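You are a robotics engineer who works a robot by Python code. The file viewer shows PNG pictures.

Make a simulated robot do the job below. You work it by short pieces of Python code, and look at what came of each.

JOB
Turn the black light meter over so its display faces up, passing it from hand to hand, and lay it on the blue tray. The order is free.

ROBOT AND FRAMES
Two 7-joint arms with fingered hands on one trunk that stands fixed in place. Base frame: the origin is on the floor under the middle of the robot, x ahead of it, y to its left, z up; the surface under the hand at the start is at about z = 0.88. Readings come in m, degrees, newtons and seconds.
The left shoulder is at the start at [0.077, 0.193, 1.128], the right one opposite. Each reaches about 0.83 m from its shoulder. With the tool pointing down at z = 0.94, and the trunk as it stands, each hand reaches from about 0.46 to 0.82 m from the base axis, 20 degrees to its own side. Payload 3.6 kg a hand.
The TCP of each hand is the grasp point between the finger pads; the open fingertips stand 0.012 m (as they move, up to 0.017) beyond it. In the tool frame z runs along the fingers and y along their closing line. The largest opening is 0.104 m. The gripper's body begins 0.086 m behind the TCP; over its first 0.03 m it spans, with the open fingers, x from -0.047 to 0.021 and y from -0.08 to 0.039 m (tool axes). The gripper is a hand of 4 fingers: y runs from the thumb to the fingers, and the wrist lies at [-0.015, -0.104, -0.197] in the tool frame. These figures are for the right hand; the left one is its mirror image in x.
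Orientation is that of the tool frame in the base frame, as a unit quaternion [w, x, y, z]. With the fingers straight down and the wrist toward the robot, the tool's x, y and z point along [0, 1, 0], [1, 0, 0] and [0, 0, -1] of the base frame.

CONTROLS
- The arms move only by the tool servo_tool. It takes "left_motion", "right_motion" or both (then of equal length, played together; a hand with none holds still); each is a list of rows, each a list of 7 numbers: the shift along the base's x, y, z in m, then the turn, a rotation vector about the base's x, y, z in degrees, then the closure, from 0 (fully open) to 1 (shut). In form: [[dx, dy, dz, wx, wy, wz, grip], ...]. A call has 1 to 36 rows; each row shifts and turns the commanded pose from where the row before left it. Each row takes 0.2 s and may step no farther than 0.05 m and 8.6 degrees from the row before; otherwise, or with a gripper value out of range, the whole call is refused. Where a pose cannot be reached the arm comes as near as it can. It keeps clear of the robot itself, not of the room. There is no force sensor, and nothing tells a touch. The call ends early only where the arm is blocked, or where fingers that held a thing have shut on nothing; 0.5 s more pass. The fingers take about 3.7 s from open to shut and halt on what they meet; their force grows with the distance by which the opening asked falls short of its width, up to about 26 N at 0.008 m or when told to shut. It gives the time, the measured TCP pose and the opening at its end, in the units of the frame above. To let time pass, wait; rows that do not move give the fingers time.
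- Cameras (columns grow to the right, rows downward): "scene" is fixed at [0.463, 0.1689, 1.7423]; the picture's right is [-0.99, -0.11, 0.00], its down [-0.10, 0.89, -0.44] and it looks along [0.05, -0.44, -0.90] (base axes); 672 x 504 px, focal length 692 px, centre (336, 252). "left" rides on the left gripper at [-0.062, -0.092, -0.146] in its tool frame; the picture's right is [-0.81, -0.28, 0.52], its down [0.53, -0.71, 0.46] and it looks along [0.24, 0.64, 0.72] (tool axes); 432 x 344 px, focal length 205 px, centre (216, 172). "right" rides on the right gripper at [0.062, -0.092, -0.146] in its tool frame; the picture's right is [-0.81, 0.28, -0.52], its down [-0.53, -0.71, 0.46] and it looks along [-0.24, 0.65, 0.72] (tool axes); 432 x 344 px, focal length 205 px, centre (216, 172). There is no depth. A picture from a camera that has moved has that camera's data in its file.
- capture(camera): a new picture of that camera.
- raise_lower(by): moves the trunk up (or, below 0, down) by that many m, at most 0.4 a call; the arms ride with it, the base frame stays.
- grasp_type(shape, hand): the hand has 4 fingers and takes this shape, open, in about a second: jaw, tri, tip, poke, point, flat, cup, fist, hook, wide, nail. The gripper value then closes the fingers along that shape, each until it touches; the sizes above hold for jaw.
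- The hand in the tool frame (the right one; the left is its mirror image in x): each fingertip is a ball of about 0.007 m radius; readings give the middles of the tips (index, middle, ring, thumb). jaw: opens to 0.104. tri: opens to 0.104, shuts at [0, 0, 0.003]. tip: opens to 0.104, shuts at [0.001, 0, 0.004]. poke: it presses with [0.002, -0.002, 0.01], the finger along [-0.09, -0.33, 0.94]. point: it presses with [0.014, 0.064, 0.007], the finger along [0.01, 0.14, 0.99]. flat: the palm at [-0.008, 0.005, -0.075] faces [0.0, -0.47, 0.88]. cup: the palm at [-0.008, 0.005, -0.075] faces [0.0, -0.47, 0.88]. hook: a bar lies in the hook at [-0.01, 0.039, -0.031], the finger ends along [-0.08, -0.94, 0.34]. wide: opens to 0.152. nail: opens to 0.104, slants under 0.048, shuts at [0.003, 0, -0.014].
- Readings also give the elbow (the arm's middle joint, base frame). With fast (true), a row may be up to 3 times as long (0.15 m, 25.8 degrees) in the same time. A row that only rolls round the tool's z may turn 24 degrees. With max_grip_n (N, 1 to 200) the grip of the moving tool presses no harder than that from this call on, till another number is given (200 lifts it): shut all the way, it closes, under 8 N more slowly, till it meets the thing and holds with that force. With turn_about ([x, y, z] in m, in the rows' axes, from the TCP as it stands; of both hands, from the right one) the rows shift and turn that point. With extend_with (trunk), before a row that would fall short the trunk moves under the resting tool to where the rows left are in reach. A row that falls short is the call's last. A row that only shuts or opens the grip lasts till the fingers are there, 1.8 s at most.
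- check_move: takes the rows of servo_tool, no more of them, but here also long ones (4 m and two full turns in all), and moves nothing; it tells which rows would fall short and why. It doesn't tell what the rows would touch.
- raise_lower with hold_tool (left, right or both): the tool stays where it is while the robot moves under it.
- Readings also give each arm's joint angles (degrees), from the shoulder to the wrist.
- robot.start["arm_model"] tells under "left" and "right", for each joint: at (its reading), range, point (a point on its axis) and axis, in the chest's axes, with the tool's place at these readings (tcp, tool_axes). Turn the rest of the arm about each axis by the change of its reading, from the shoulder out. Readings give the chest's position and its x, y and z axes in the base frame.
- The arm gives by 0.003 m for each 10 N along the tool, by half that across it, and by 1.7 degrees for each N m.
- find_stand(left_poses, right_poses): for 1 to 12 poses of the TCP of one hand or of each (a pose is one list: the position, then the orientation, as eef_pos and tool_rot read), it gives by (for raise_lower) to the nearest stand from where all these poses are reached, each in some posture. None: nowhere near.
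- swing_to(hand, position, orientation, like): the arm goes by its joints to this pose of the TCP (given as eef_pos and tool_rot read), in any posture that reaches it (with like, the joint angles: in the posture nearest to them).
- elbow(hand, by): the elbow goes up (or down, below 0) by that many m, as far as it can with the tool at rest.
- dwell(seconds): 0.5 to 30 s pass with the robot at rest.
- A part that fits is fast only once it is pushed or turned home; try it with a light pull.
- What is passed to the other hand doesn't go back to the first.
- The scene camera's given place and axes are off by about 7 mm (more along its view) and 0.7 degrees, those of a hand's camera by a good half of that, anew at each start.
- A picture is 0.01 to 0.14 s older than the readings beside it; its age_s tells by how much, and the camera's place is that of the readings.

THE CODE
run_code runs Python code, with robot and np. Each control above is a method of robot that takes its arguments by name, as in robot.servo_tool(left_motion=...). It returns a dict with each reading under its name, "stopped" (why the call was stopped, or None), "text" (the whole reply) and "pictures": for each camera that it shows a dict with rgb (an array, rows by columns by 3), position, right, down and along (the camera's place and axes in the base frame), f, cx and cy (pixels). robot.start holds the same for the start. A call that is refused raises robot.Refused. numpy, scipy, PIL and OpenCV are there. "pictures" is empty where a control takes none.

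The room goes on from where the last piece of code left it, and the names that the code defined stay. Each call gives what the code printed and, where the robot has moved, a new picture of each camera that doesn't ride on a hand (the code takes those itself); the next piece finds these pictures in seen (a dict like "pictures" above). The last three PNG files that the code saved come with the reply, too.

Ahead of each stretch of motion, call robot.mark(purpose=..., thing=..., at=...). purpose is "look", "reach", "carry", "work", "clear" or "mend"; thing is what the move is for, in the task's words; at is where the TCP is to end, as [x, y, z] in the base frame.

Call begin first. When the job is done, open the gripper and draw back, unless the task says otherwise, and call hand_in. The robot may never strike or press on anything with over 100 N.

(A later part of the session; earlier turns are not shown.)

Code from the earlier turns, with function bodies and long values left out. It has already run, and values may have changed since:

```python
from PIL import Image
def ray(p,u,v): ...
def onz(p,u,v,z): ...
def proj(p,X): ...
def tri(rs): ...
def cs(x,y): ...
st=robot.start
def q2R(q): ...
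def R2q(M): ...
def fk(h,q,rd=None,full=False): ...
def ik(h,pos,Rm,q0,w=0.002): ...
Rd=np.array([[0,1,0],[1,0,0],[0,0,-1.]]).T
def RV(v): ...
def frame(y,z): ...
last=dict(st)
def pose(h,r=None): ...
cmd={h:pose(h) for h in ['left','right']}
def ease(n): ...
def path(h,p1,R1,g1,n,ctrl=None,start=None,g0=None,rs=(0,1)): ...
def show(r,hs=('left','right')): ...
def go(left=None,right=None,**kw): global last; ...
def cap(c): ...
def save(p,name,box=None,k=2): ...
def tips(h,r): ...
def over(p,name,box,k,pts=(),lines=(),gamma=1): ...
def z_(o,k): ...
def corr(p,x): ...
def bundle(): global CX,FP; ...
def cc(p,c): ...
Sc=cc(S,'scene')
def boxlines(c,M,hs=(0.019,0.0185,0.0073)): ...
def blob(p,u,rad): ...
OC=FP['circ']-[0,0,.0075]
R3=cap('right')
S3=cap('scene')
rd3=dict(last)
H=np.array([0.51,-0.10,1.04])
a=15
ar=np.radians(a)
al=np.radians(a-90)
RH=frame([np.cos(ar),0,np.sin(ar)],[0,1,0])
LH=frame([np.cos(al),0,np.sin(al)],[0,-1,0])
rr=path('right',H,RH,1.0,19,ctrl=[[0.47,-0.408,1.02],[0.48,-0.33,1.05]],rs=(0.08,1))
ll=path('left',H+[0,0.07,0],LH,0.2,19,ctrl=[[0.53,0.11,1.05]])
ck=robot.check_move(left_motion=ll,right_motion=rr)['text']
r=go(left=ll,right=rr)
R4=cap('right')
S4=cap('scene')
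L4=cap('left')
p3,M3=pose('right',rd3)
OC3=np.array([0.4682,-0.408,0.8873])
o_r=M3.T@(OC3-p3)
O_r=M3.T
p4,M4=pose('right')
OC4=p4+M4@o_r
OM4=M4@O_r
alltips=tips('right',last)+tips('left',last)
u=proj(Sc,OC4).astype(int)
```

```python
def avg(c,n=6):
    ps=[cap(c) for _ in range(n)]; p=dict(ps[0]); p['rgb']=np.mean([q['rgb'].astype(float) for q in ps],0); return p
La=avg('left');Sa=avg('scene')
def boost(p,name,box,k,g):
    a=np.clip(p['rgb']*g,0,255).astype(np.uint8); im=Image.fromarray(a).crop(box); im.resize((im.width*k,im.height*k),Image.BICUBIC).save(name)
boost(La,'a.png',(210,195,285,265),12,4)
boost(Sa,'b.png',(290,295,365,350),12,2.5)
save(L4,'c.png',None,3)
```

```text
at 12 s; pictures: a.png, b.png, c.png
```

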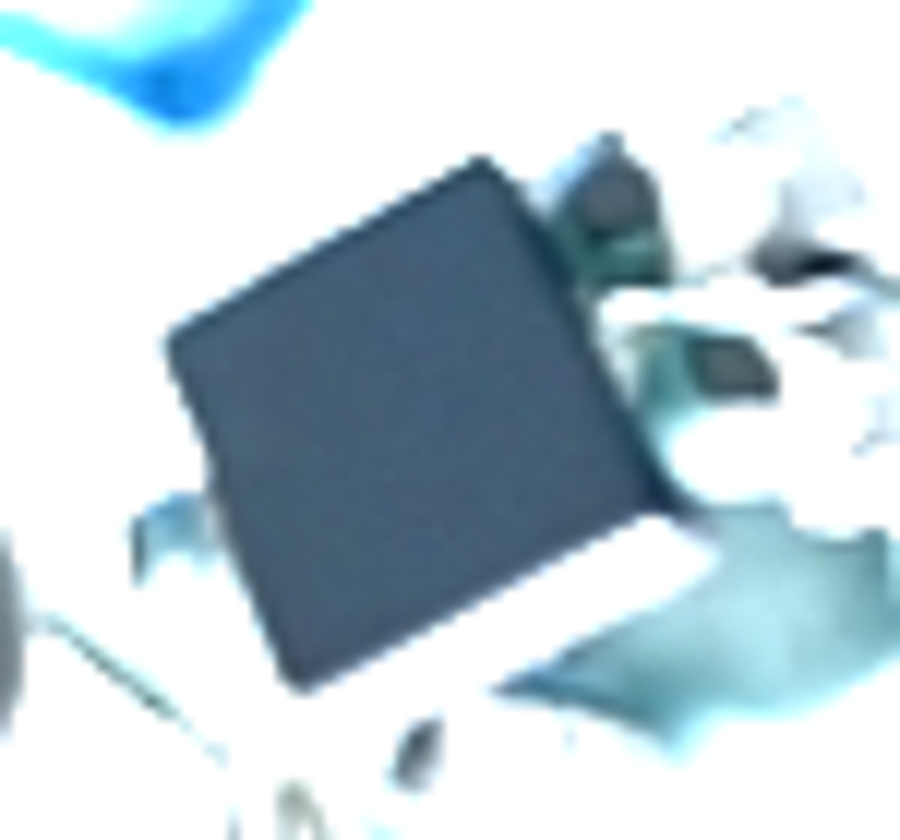

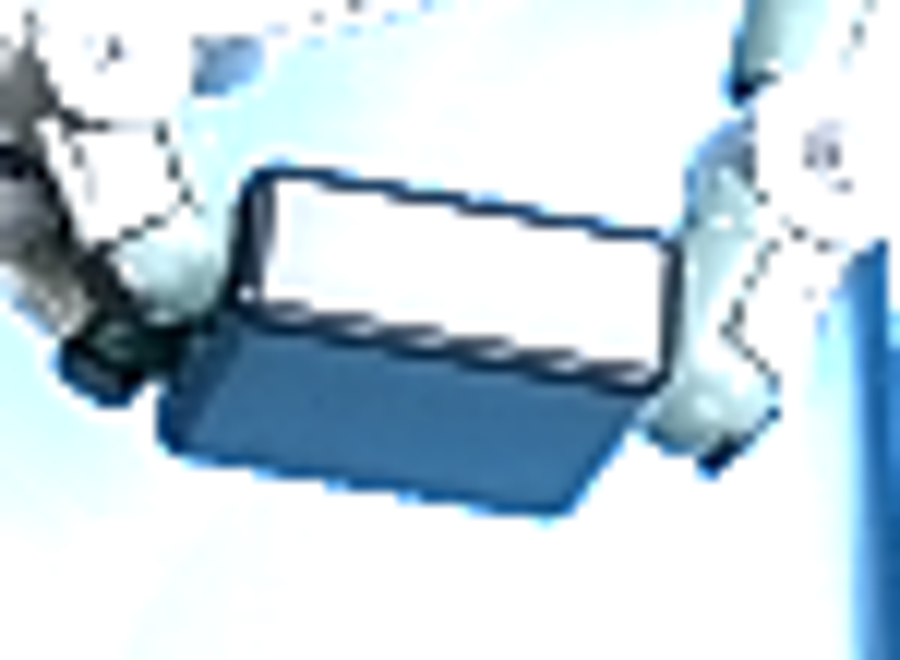

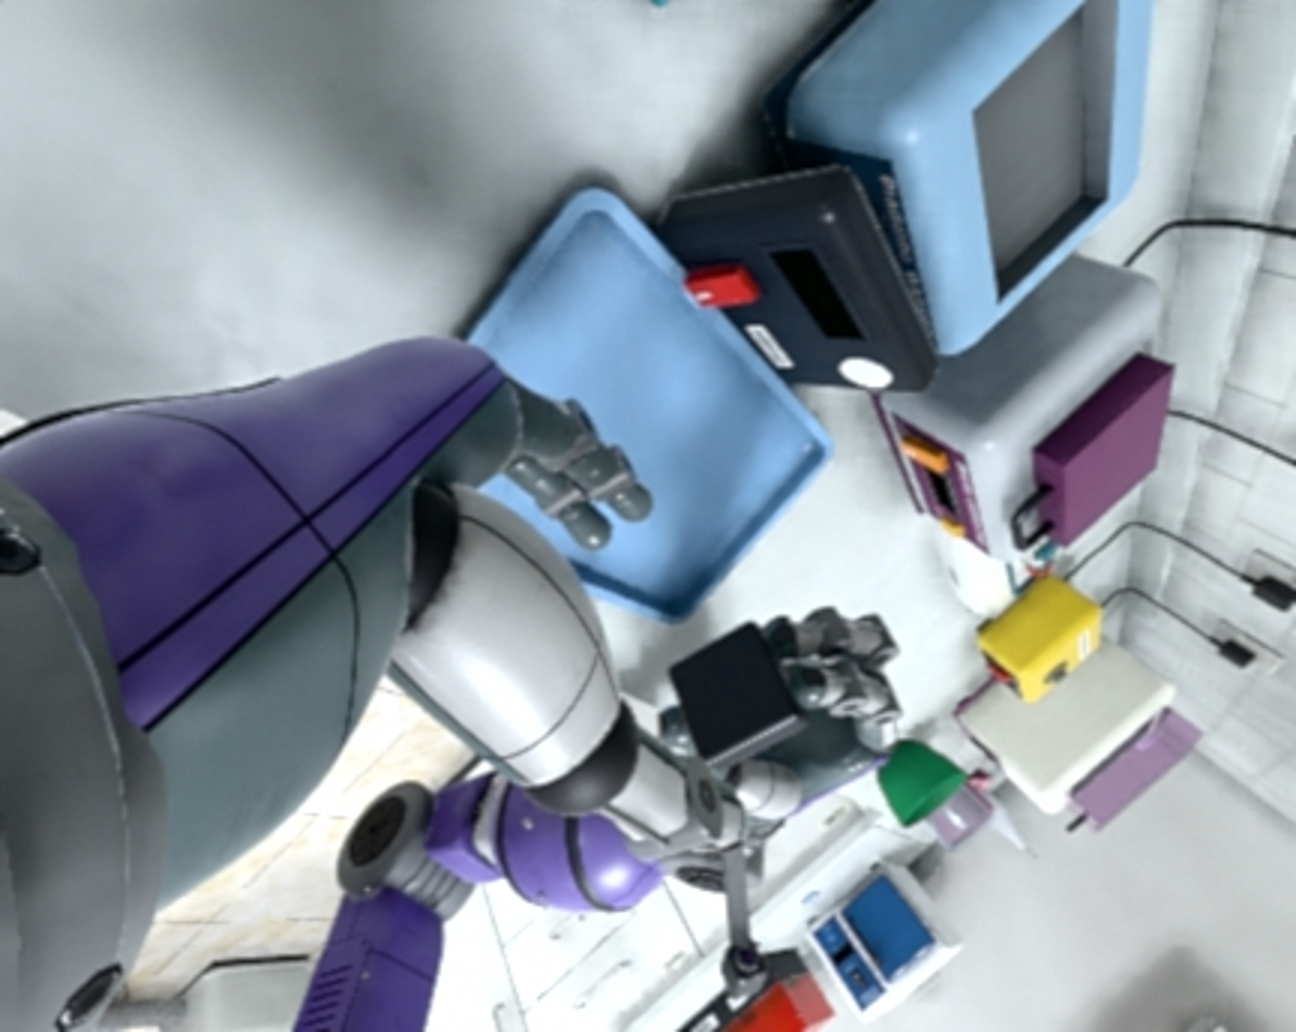

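```python
La=avg('left',24);Sa=avg('scene',16)
a=La['rgb'][195:265,210:285]; m=a[25:45,28:42].mean((0,1)); print(m,a[25:45,28:42].std((0,1)))
Image.fromarray(np.clip((a-m)*18+128,0,255).astype(np.uint8)).resize((900,840),Image.BICUBIC).save('a.png')
A=Image.fromarray(La['rgb'].astype(np.uint8)).crop((215,45,325,145)).resize((990,900),Image.LANCZOS).rotate(55); A.save('b.png')
Image.fromarray(Sa['rgb'].astype(np.uint8)).crop((175,285,255,420)).resize((1120,1080),Image.LANCZOS).rotate(-90,expand=True).save('c.png')
```

```text
[17.2879 24.1388 29.8881] [0.2311 0.1868 0.3088]
at 12 s; pictures: a.png, b.png, c.png
```

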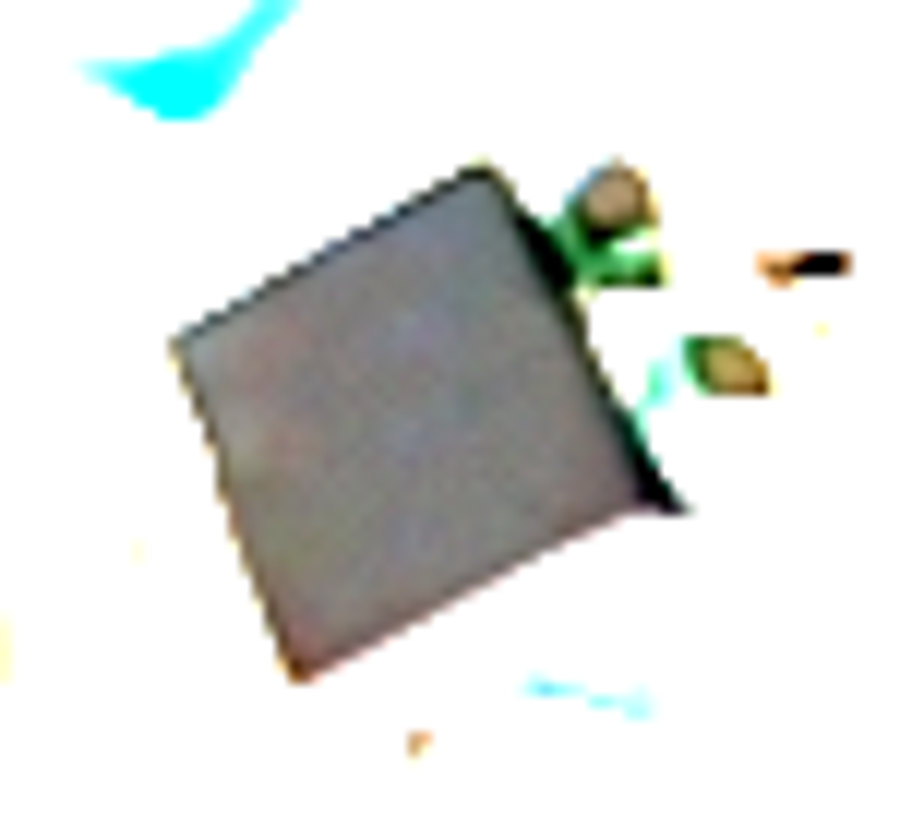

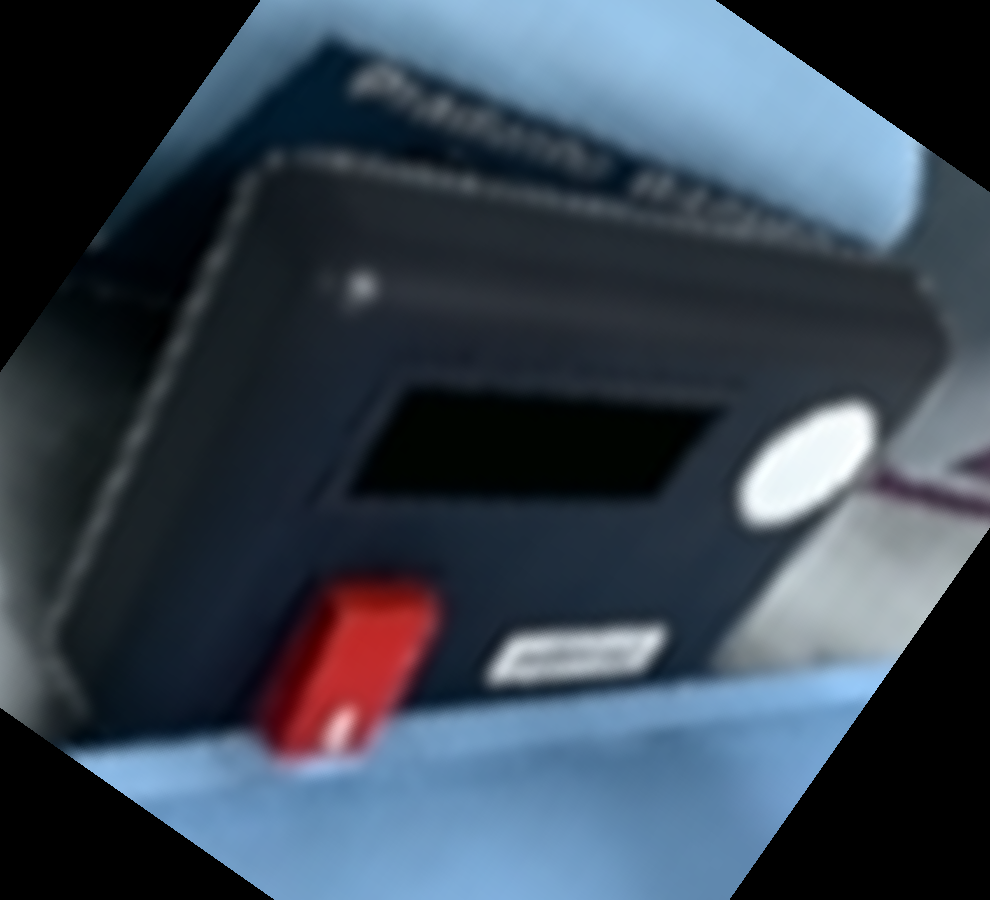

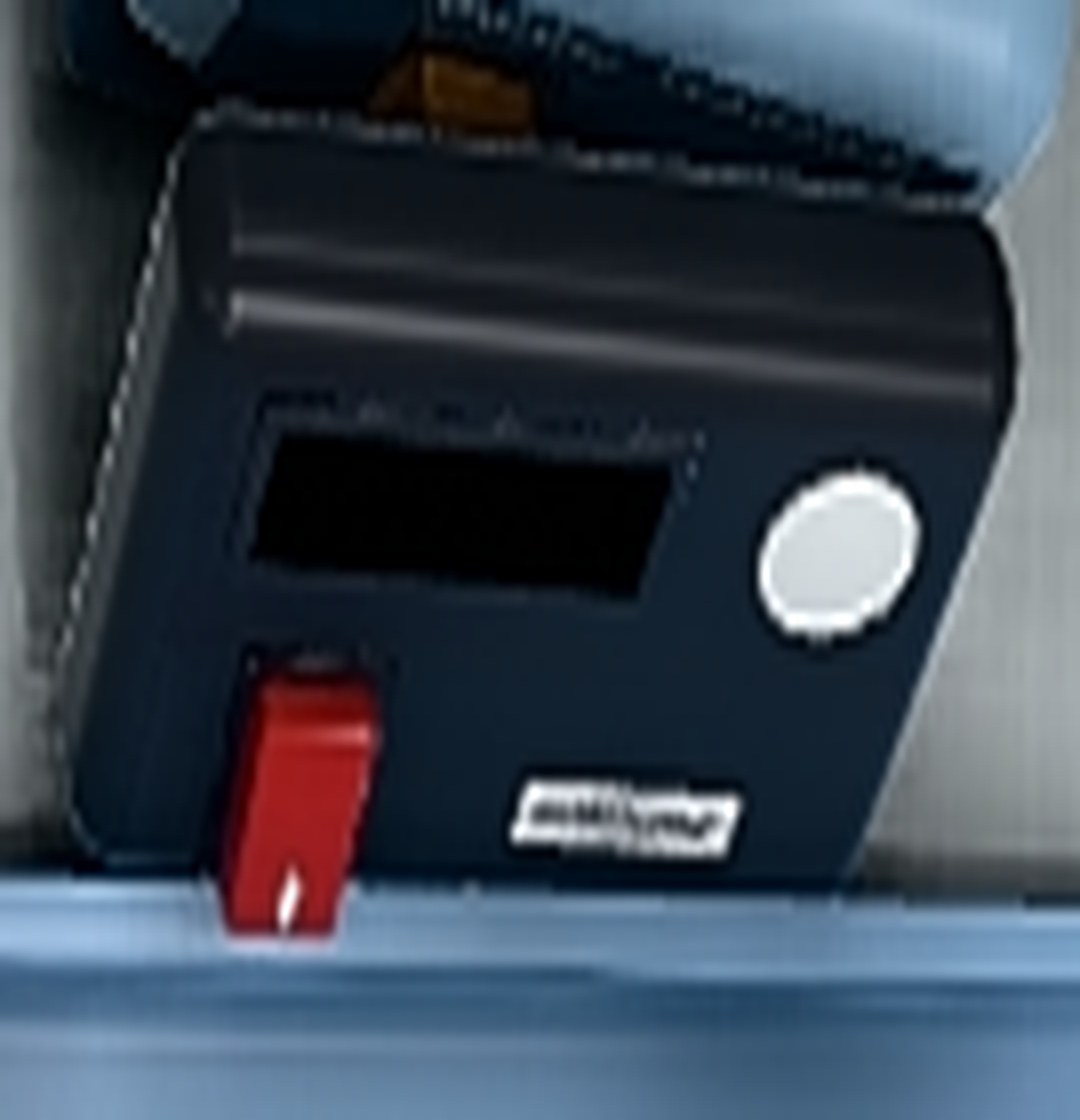

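```python
pl,Ml=pose('left')
tgt=np.array([0.5084,-0.0937,1.0407])+LH[:,1]*0.001-LH[:,2]*0.006
GL=cmd['left'][0]+(tgt-pl); print(tgt,GL)
ll=path('left',GL,LH,0.47,6)
ck=robot.check_move(left_motion=ll)['text']; print(ck)
assert ck.startswith('every row')
robot.mark(purpose='reach',thing='black light meter',at=list(map(float,tgt)))
r=go(left=ll,max_grip_n=10)
def views(OC,OM):
    Rr=cap('right');Ss=cap('scene');Ll=cap('left')
    al=tips('right',last)+tips('left',last)
    over(cc(Rr,'right'),'a.png',(130,150,260,280),7,al,boxlines(OC,OM),gamma=0.7)
    u=proj(Sc,OC).astype(int)
    over(cc(Ss,'scene'),'b.png',(u[0]-60,u[1]-60,u[0]+60,u[1]+60),8,al,boxlines(OC,OM))
    over(cc(Ll,'left'),'c.png',(170,140,320,300),6,al,boxlines(OC,OM),gamma=0.7)
    return Rr,Ss,Ll
R5,S5,L5=views(OC4,OM4); rd5=dict(last)
print([OM4.T@(t-OC4) for t in tips('left',last)])
```

```text
[ 0.5087 -0.0877  1.0397] [ 0.5087 -0.0884  1.038 ]
every row is in reach
left fingertips at the last pose, as now bent (base frame): [[0.53, -0.092, 0.993], [0.513, -0.092, 0.989], [0.483, -0.033, 1.039], [0.496, -0.091, 1.087]]
t 13.5 stopped None
left [0.5094, -0.0883, 1.038] [0.092, 0.091, 0.702, -0.701] open 0.0561 [[-0.0078, 0.035, 0.0043], [0.0092, 0.036, 0.0044], [0.0259, -0.0069, -0.056], [-0.0003, -0.0345, 0.0039]] [93.5, 31.2, -53.2, 108.1, 85.0, -63.5, 147.8] [0.3354, 0.3331, 1.0141]
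right [0.5095, -0.1004, 1.0416] [-0.429, 0.432, 0.56, 0.562] open 0.0336 [[0.009, 0.0234, 0.0047], [-0.0093, 0.0243, 0.0039], [-0.0253, -0.0037, -0.0648], [0.0001, -0.0262, 0.0032]] [42.6, 20.4, 5.8, 114.8, 94.3, -52.5, 28.0] [0.1639, -0.3053, 0.8488]
[array([ 0.008 , -0.0379, -0.0009]), array([-0.009 , -0.0388, -0.0007]), array([-0.0259,  0.0042, -0.061 ]), array([ 0.0007,  0.0316, -0.0012])]
at 13 s; pictures: scene, a.png, b.png, c.png
```

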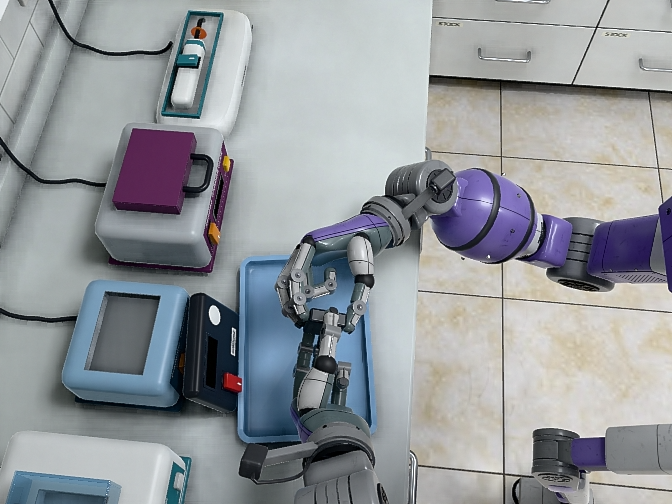

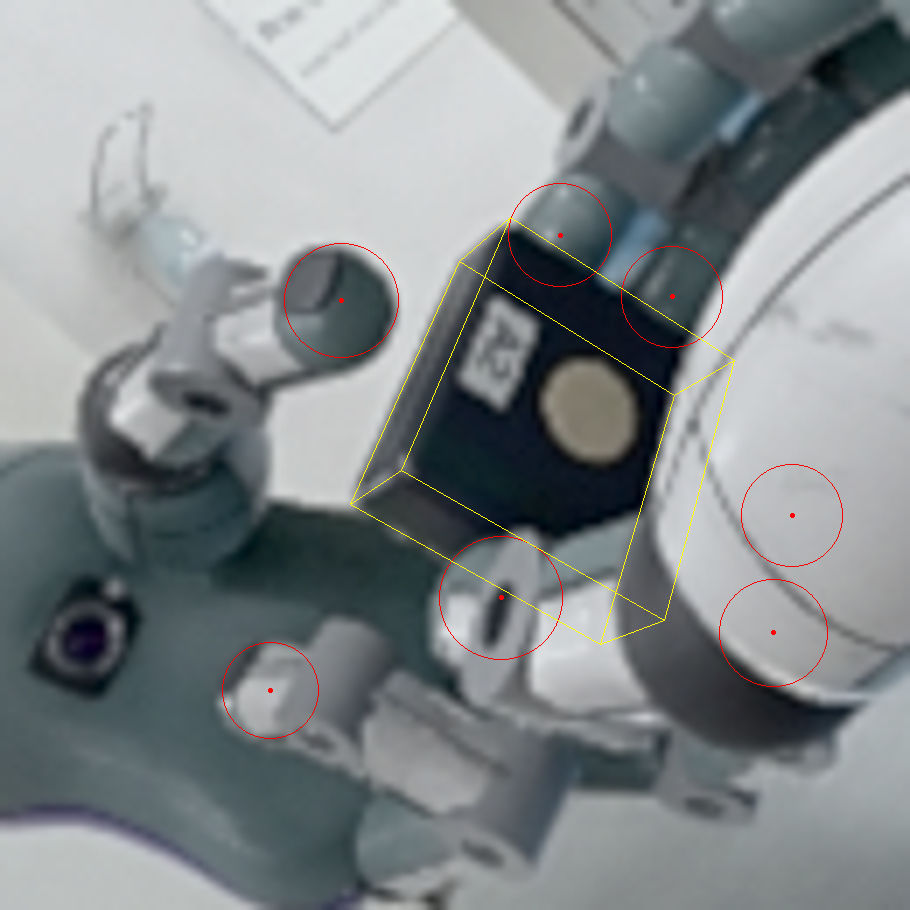

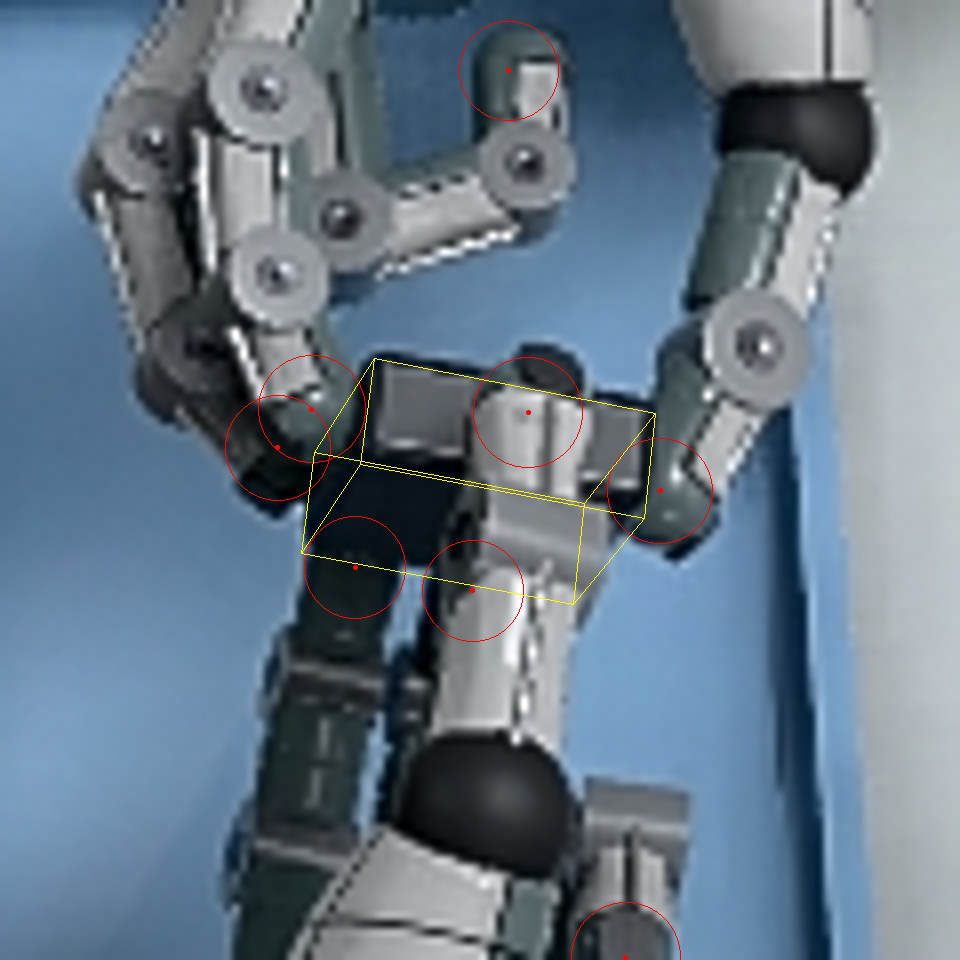

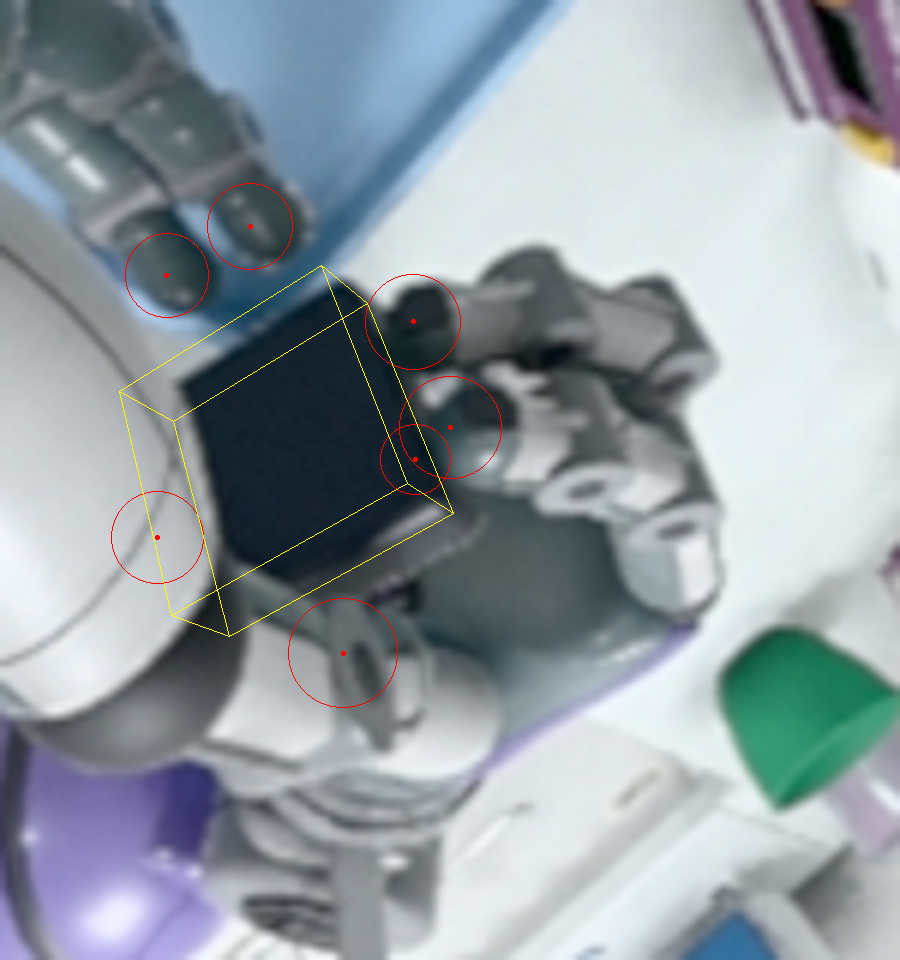

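```python
robot.mark(purpose='reach',thing='black light meter',at=[0.509,-0.089,1.040])
r=go(left=[[-0.0005,-0.0005,0.002,0,0,0,0.53],[0,0,0,0,0,0,1.0]],max_grip_n=10)
R6,S6,L6=views(OC4,OM4); rd6=dict(last)
print([OM4.T@(t-OC4) for t in tips('left',last)])
```

```text
t 15.4 stopped None
left [0.51, -0.0891, 1.0392] [0.092, 0.092, 0.701, -0.701] open 0.0344 [[-0.0083, 0.0227, 0.0042], [0.0078, 0.0235, 0.0043], [0.0241, -0.0072, -0.0613], [0.0, -0.027, 0.0028]] [93.6, 31.2, -53.1, 108.3, 85.0, -63.6, 148.0] [0.3354, 0.3331, 1.0141]
right [0.5096, -0.1004, 1.0415] [-0.429, 0.432, 0.56, 0.562] open 0.0336 [[0.009, 0.0234, 0.0047], [-0.0079, 0.0245, 0.0037], [-0.0253, -0.0037, -0.0648], [0.0017, -0.0254, 0.0027]] [42.6, 20.4, 5.8, 114.8, 94.3, -52.5, 27.9] [0.1639, -0.3053, 0.8488]
[array([ 0.0095, -0.0246, -0.0001]), array([-0.0066, -0.0253,  0.    ]), array([-0.0231,  0.0053, -0.0655]), array([ 0.0012,  0.0251, -0.0015])]
at 15 s; pictures: scene, a.png, b.png, c.png
```

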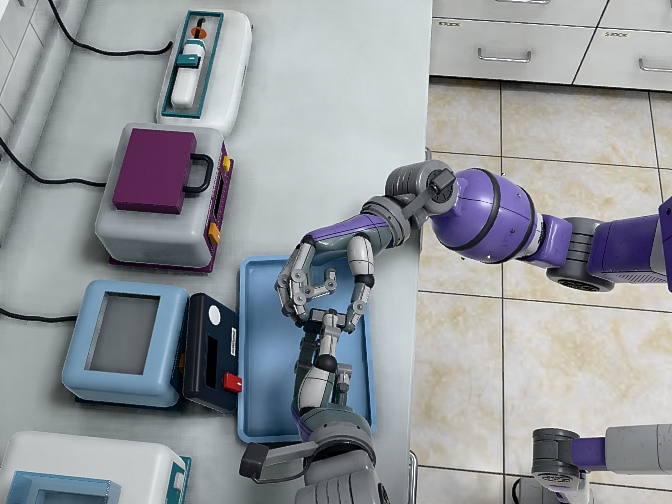

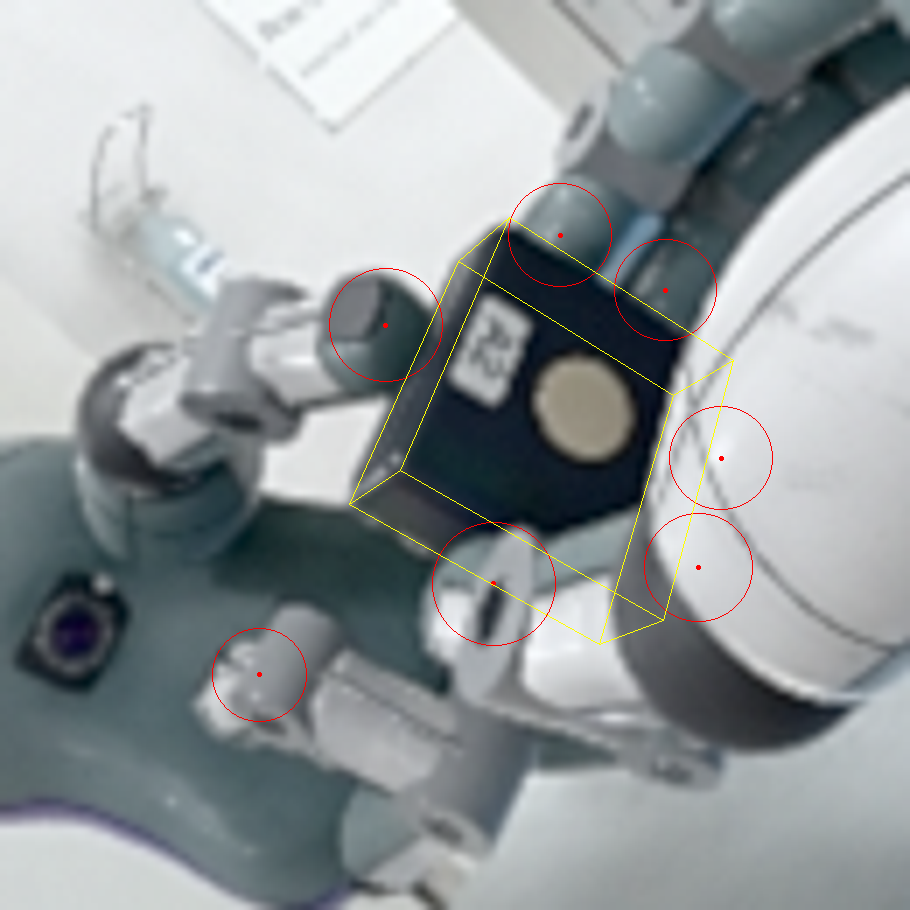

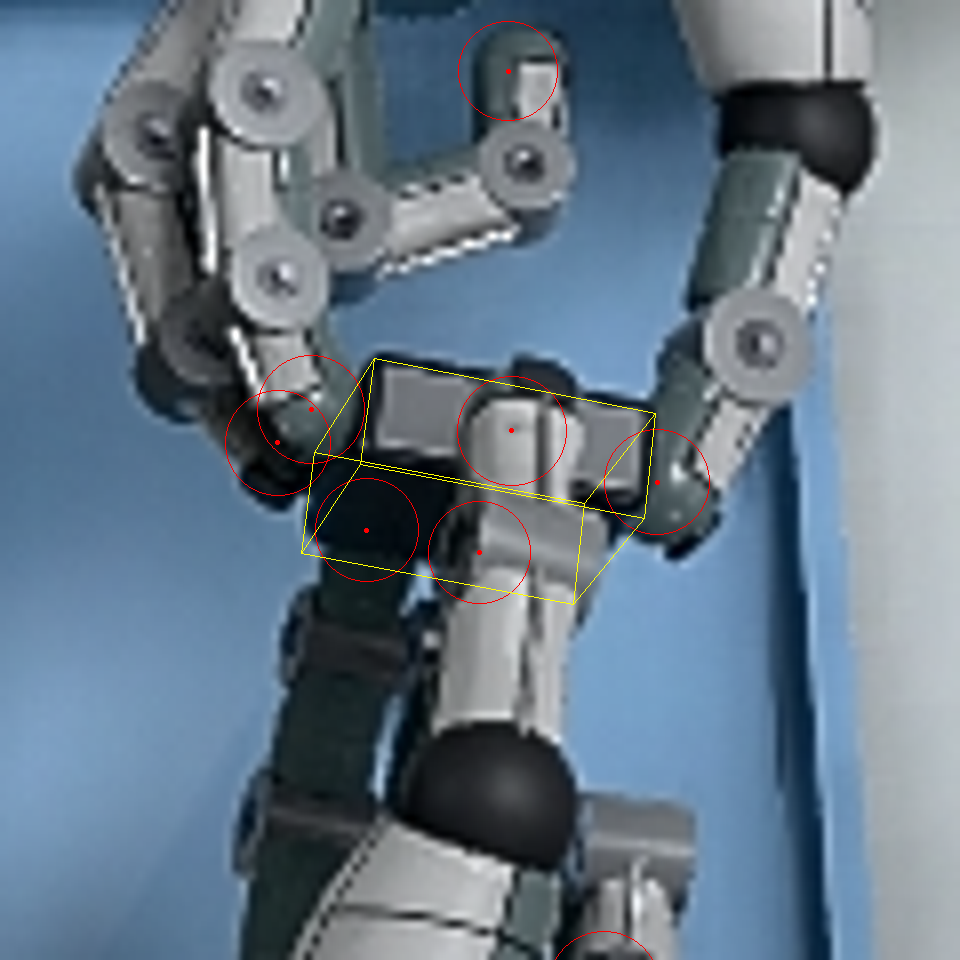

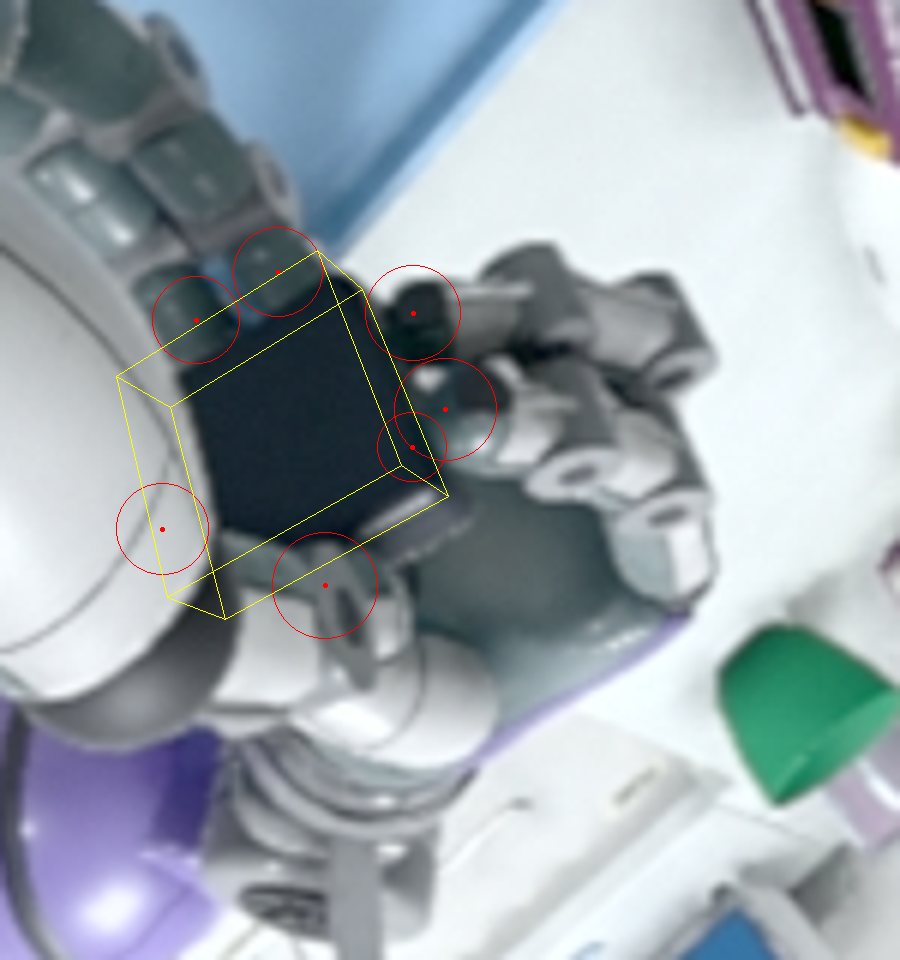

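```python
RB=np.array([0.50,-0.25,1.05])
rr=[[0,0,0,0,0,0,0.4]]+path('right',RB,RH,0.0,7,ctrl=[[0.51,-0.17,1.04]],g0=0.4)
ck=robot.check_move(right_motion=rr)['text']; print(ck)
assert ck.startswith('every row')
robot.mark(purpose='clear',thing='black light meter',at=list(map(float,RB)))
r=go(right=rr)
R7,S7,L7=views(OC4,OM4); rd7=dict(last)
save(R7,'a.png',None,2)
for n,(u,v) in dict(a=(240,257),b=(365,252),c=(378,439),d=(237,445)).items(): print(n,onz(Sc,u,v,0.897))
```

```text
every row is in reach
right fingertips at the last pose, as now bent (base frame): [[0.52, -0.246, 1.066], [0.524, -0.246, 1.05], [0.501, -0.315, 1.026], [0.474, -0.247, 1.045]]
t 18.4 stopped None
left [0.51, -0.0891, 1.039] [0.092, 0.092, 0.701, -0.701] open 0.0346 [[-0.0095, 0.0239, 0.0039], [0.0094, 0.0227, 0.0044], [0.0243, -0.0033, -0.0661], [0.0, -0.027, 0.0028]] [94.6, 31.6, -54.1, 108.3, 85.7, -62.8, 148.2] [0.3348, 0.3362, 1.0173]
right [0.4989, -0.2495, 1.052] [-0.429, 0.432, 0.56, 0.562] open 0.0982 [[0.0092, 0.057, 0.0032], [-0.0074, 0.0568, 0.0034], [-0.0244, -0.0067, -0.0551], [-0.0001, -0.06, 0.002]] [43.2, 30.5, 23.5, 100.9, 113.2, -68.8, 19.9] [0.1589, -0.3637, 0.875]
a [ 0.6422 -0.2321  0.897 ]
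b [ 0.4751 -0.2555  0.897 ]
c [ 0.4398 -0.009   0.897 ]
d [0.6057 0.0142 0.897 ]
at 18 s; pictures: scene, b.png, c.png, a.png
```

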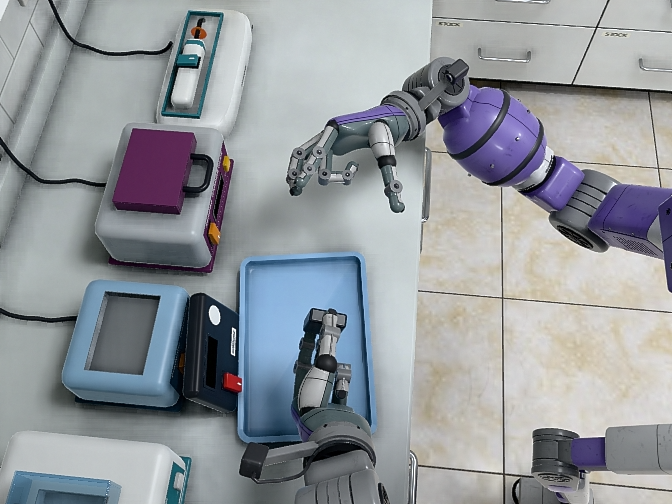

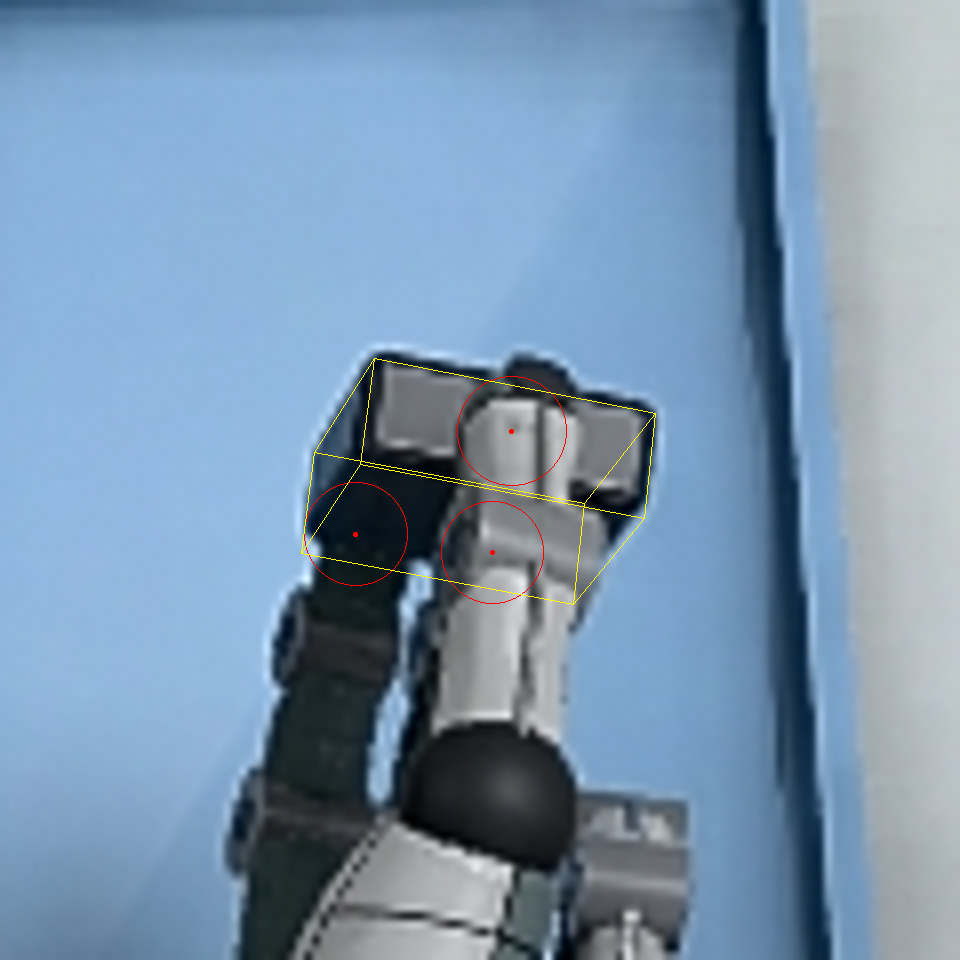

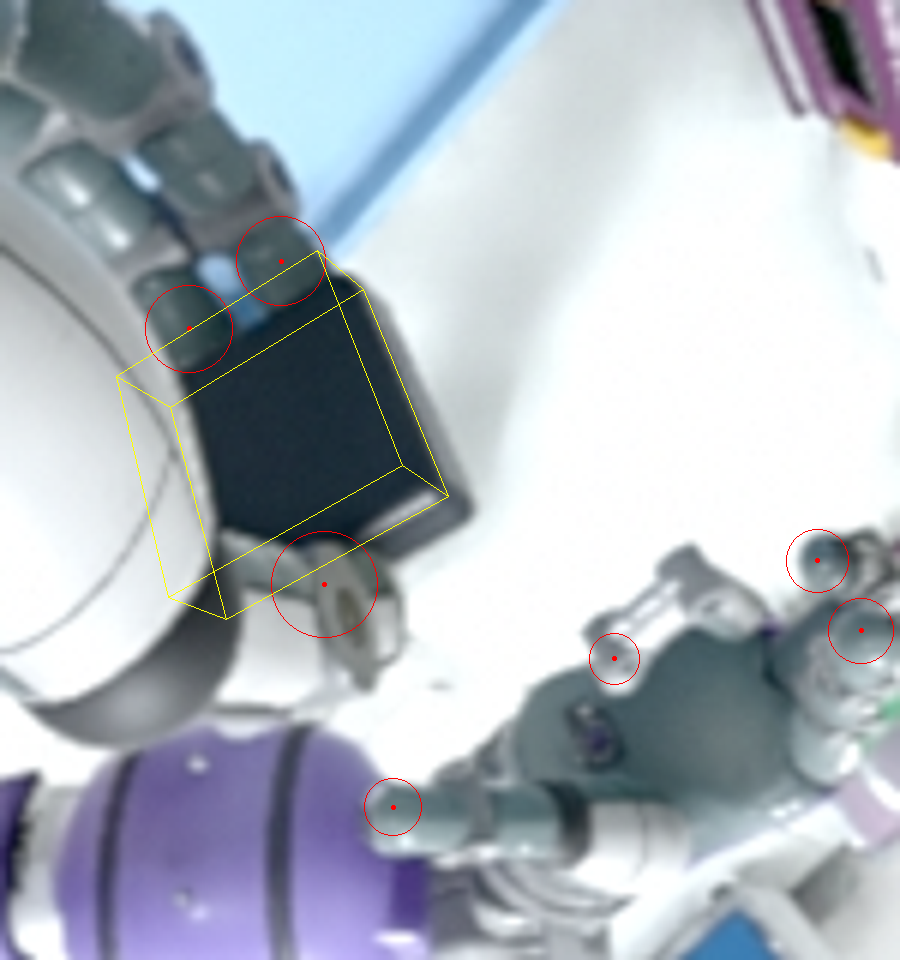

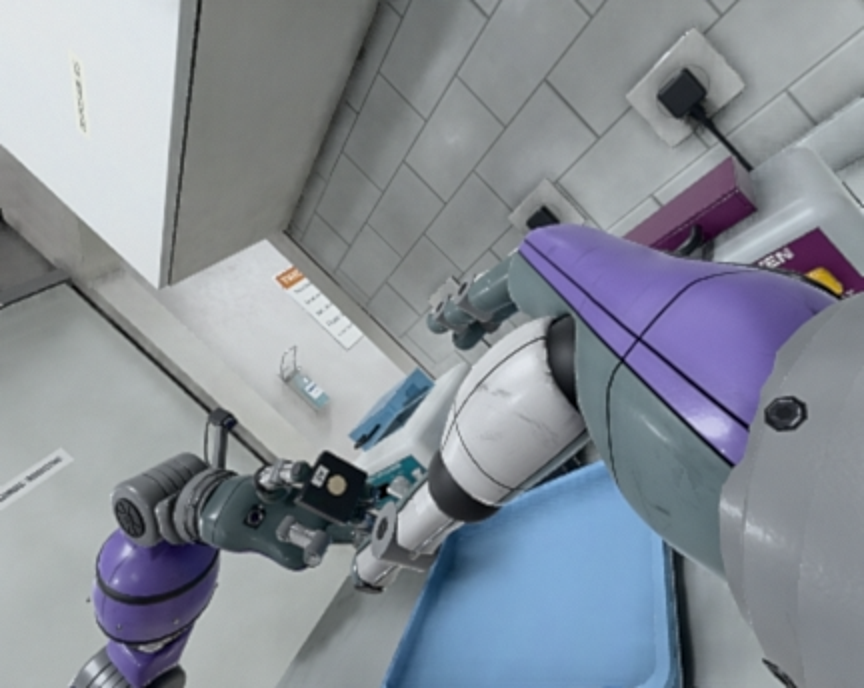

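```python
p7,M7=pose('left',rd7); OC7=OC4+[0,-0.0008,0.0005]; o_l=M7.T@(OC7-p7); O_l=M7.T@OM4; print(o_l)
LP=RV([0,0,8])@Rd
PL=np.array([0.528,-0.095,0.897])
ll=path('left',PL+[0,0,0.012],LP,1.0,21,ctrl=[[0.528,-0.092,1.0]],rs=(0,0.92))
print(np.linalg.norm(np.array(ll)[:,3:6],axis=1).max())
ck=robot.check_move(left_motion=ll)['text']; print(ck)
assert ck.startswith('every row')
robot.mark(purpose='carry',thing='black light meter',at=list(map(float,PL)))
r=go(left=ll)
p8,M8=pose('left'); OC8=p8+M8@o_l; OM8=M8@O_l; print(OC8)
R8,S8,L8=views(OC8,OM8); rd8=dict(last)
u=proj(cc(R8,'right'),OC8).astype(int); print(u)
over(cc(R8,'right'),'a.png',(u[0]-70,u[1]-60,u[0]+70,min(344,u[1]+60)),7,tips('left',last),boxlines(OC8,OM8))
```

```text
[ 0.001  -0.0025  0.0051]
7.640043597931616
every row is in reach
left fingertips at the last pose, as now bent (base frame): [[0.552, -0.101, 0.905], [0.55, -0.083, 0.905], [0.521, -0.071, 0.975], [0.502, -0.099, 0.906]]
t 23.0 stopped None
left [0.5298, -0.0955, 0.9086] [0.001, 0.656, 0.755, 0.001] open 0.0345 [[-0.0095, 0.0239, 0.0039], [0.0094, 0.0227, 0.0044], [0.0243, -0.0033, -0.0661], [0.0, -0.027, 0.0028]] [120.8, 5.3, -94.0, 94.6, 52.8, -91.3, 98.2] [0.3904, 0.1939, 1.1287]
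right [0.4988, -0.2499, 1.0518] [-0.429, 0.432, 0.56, 0.562] open 0.0982 [[0.0092, 0.057, 0.0032], [-0.0074, 0.0568, 0.0034], [-0.0244, -0.0067, -0.0551], [-0.0001, -0.06, 0.002]] [43.1, 30.4, 23.5, 100.8, 113.1, -68.8, 19.6] [0.1583, -0.3625, 0.8764]
[ 0.5272 -0.0949  0.9035]
Traceback (most recent call last):
  File "code18", line 12, in <module>
    R8,S8,L8=views(OC8,OM8); rd8=dict(last)
             ~~~~~^^^^^^^^^
  File "code15", line 16, in views
    over(cc(Ll,'left'),'c.png',(170,140,320,300),6,al,boxlines(OC,OM),gamma=0.7)
    ~~~~^^^^^^^^^^^^^^^^^^^^^^^^^^^^^^^^^^^^^^^^^^^^^^^^^^^^^^^^^^^^^^^^^^^^^^^^
  File "code5", line 12, in over
    d.ellipse([u[0]-rr,u[1]-rr,u[0]+rr,u[1]+rr],outline='red'); d.ellipse([u[0]-2,u[1]-2,u[0]+2,u[1]+2],fill='red')
    ~~~~~~~~~^^^^^^^^^^^^^^^^^^^^^^^^^^^^^^^^^^^^^^^^^^^^^^^^^
ValueError: x1 must be greater than or equal to x0
at 23 s; pictures: scene, a.png, b.png
```

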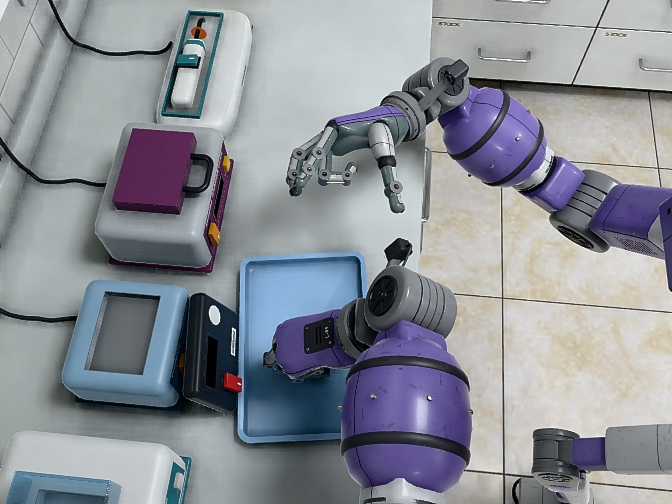

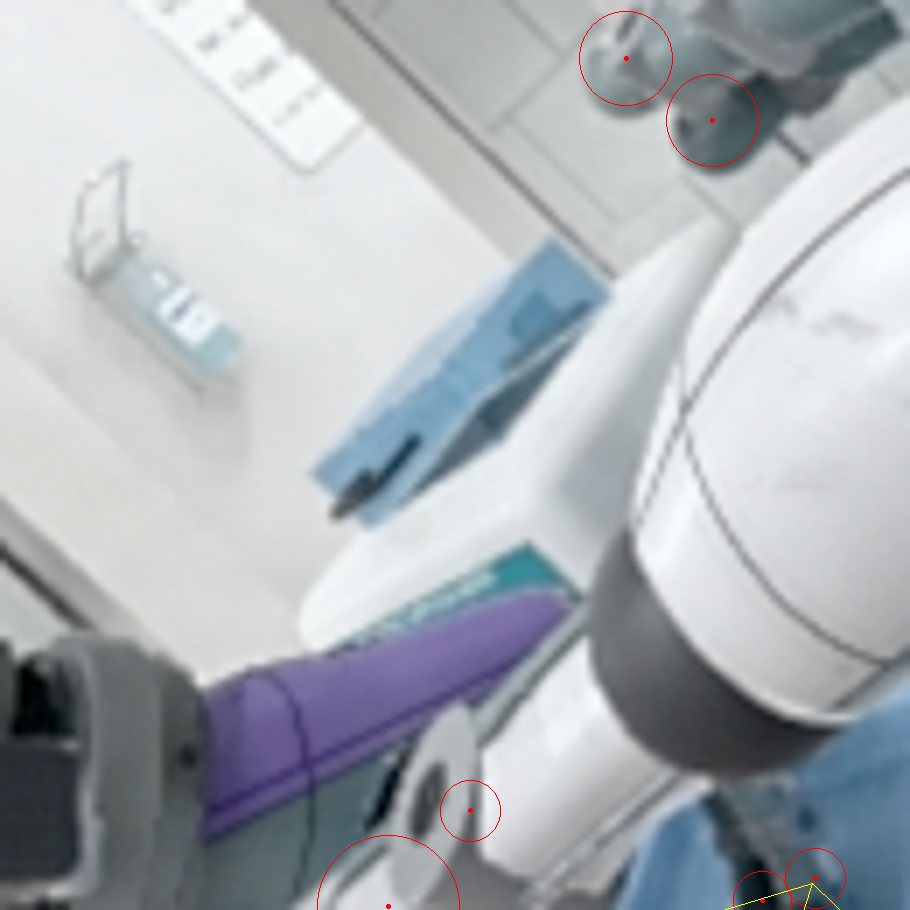

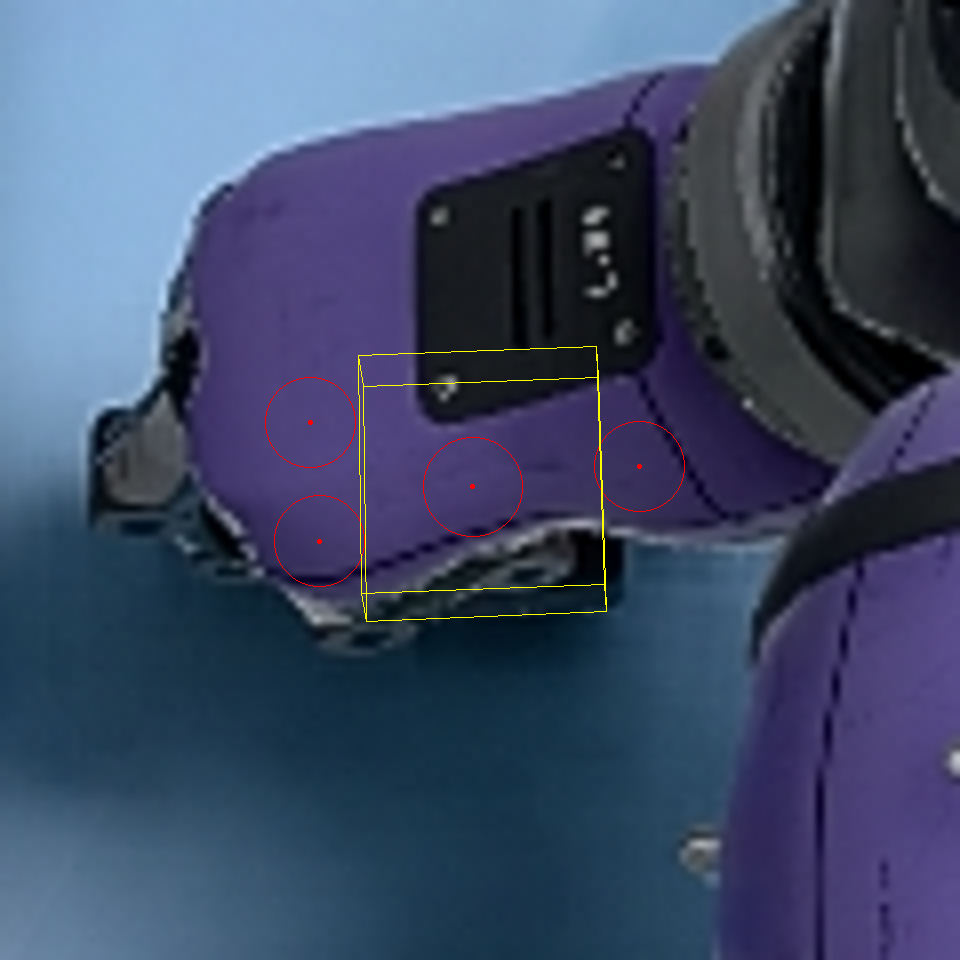

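```python
rd8=dict(last)
R8=cap('right');L8=cap('left')
over(cc(R8,'right'),'a.png',(180,225,350,344),6,tips('left',last),boxlines(OC8,OM8),gamma=0.8)
save(L8,'b.png',None,3)
over(Sc,'c.png',(230,245,385,450),5)
```

```text
at 23 s; pictures: a.png, b.png, c.png
```

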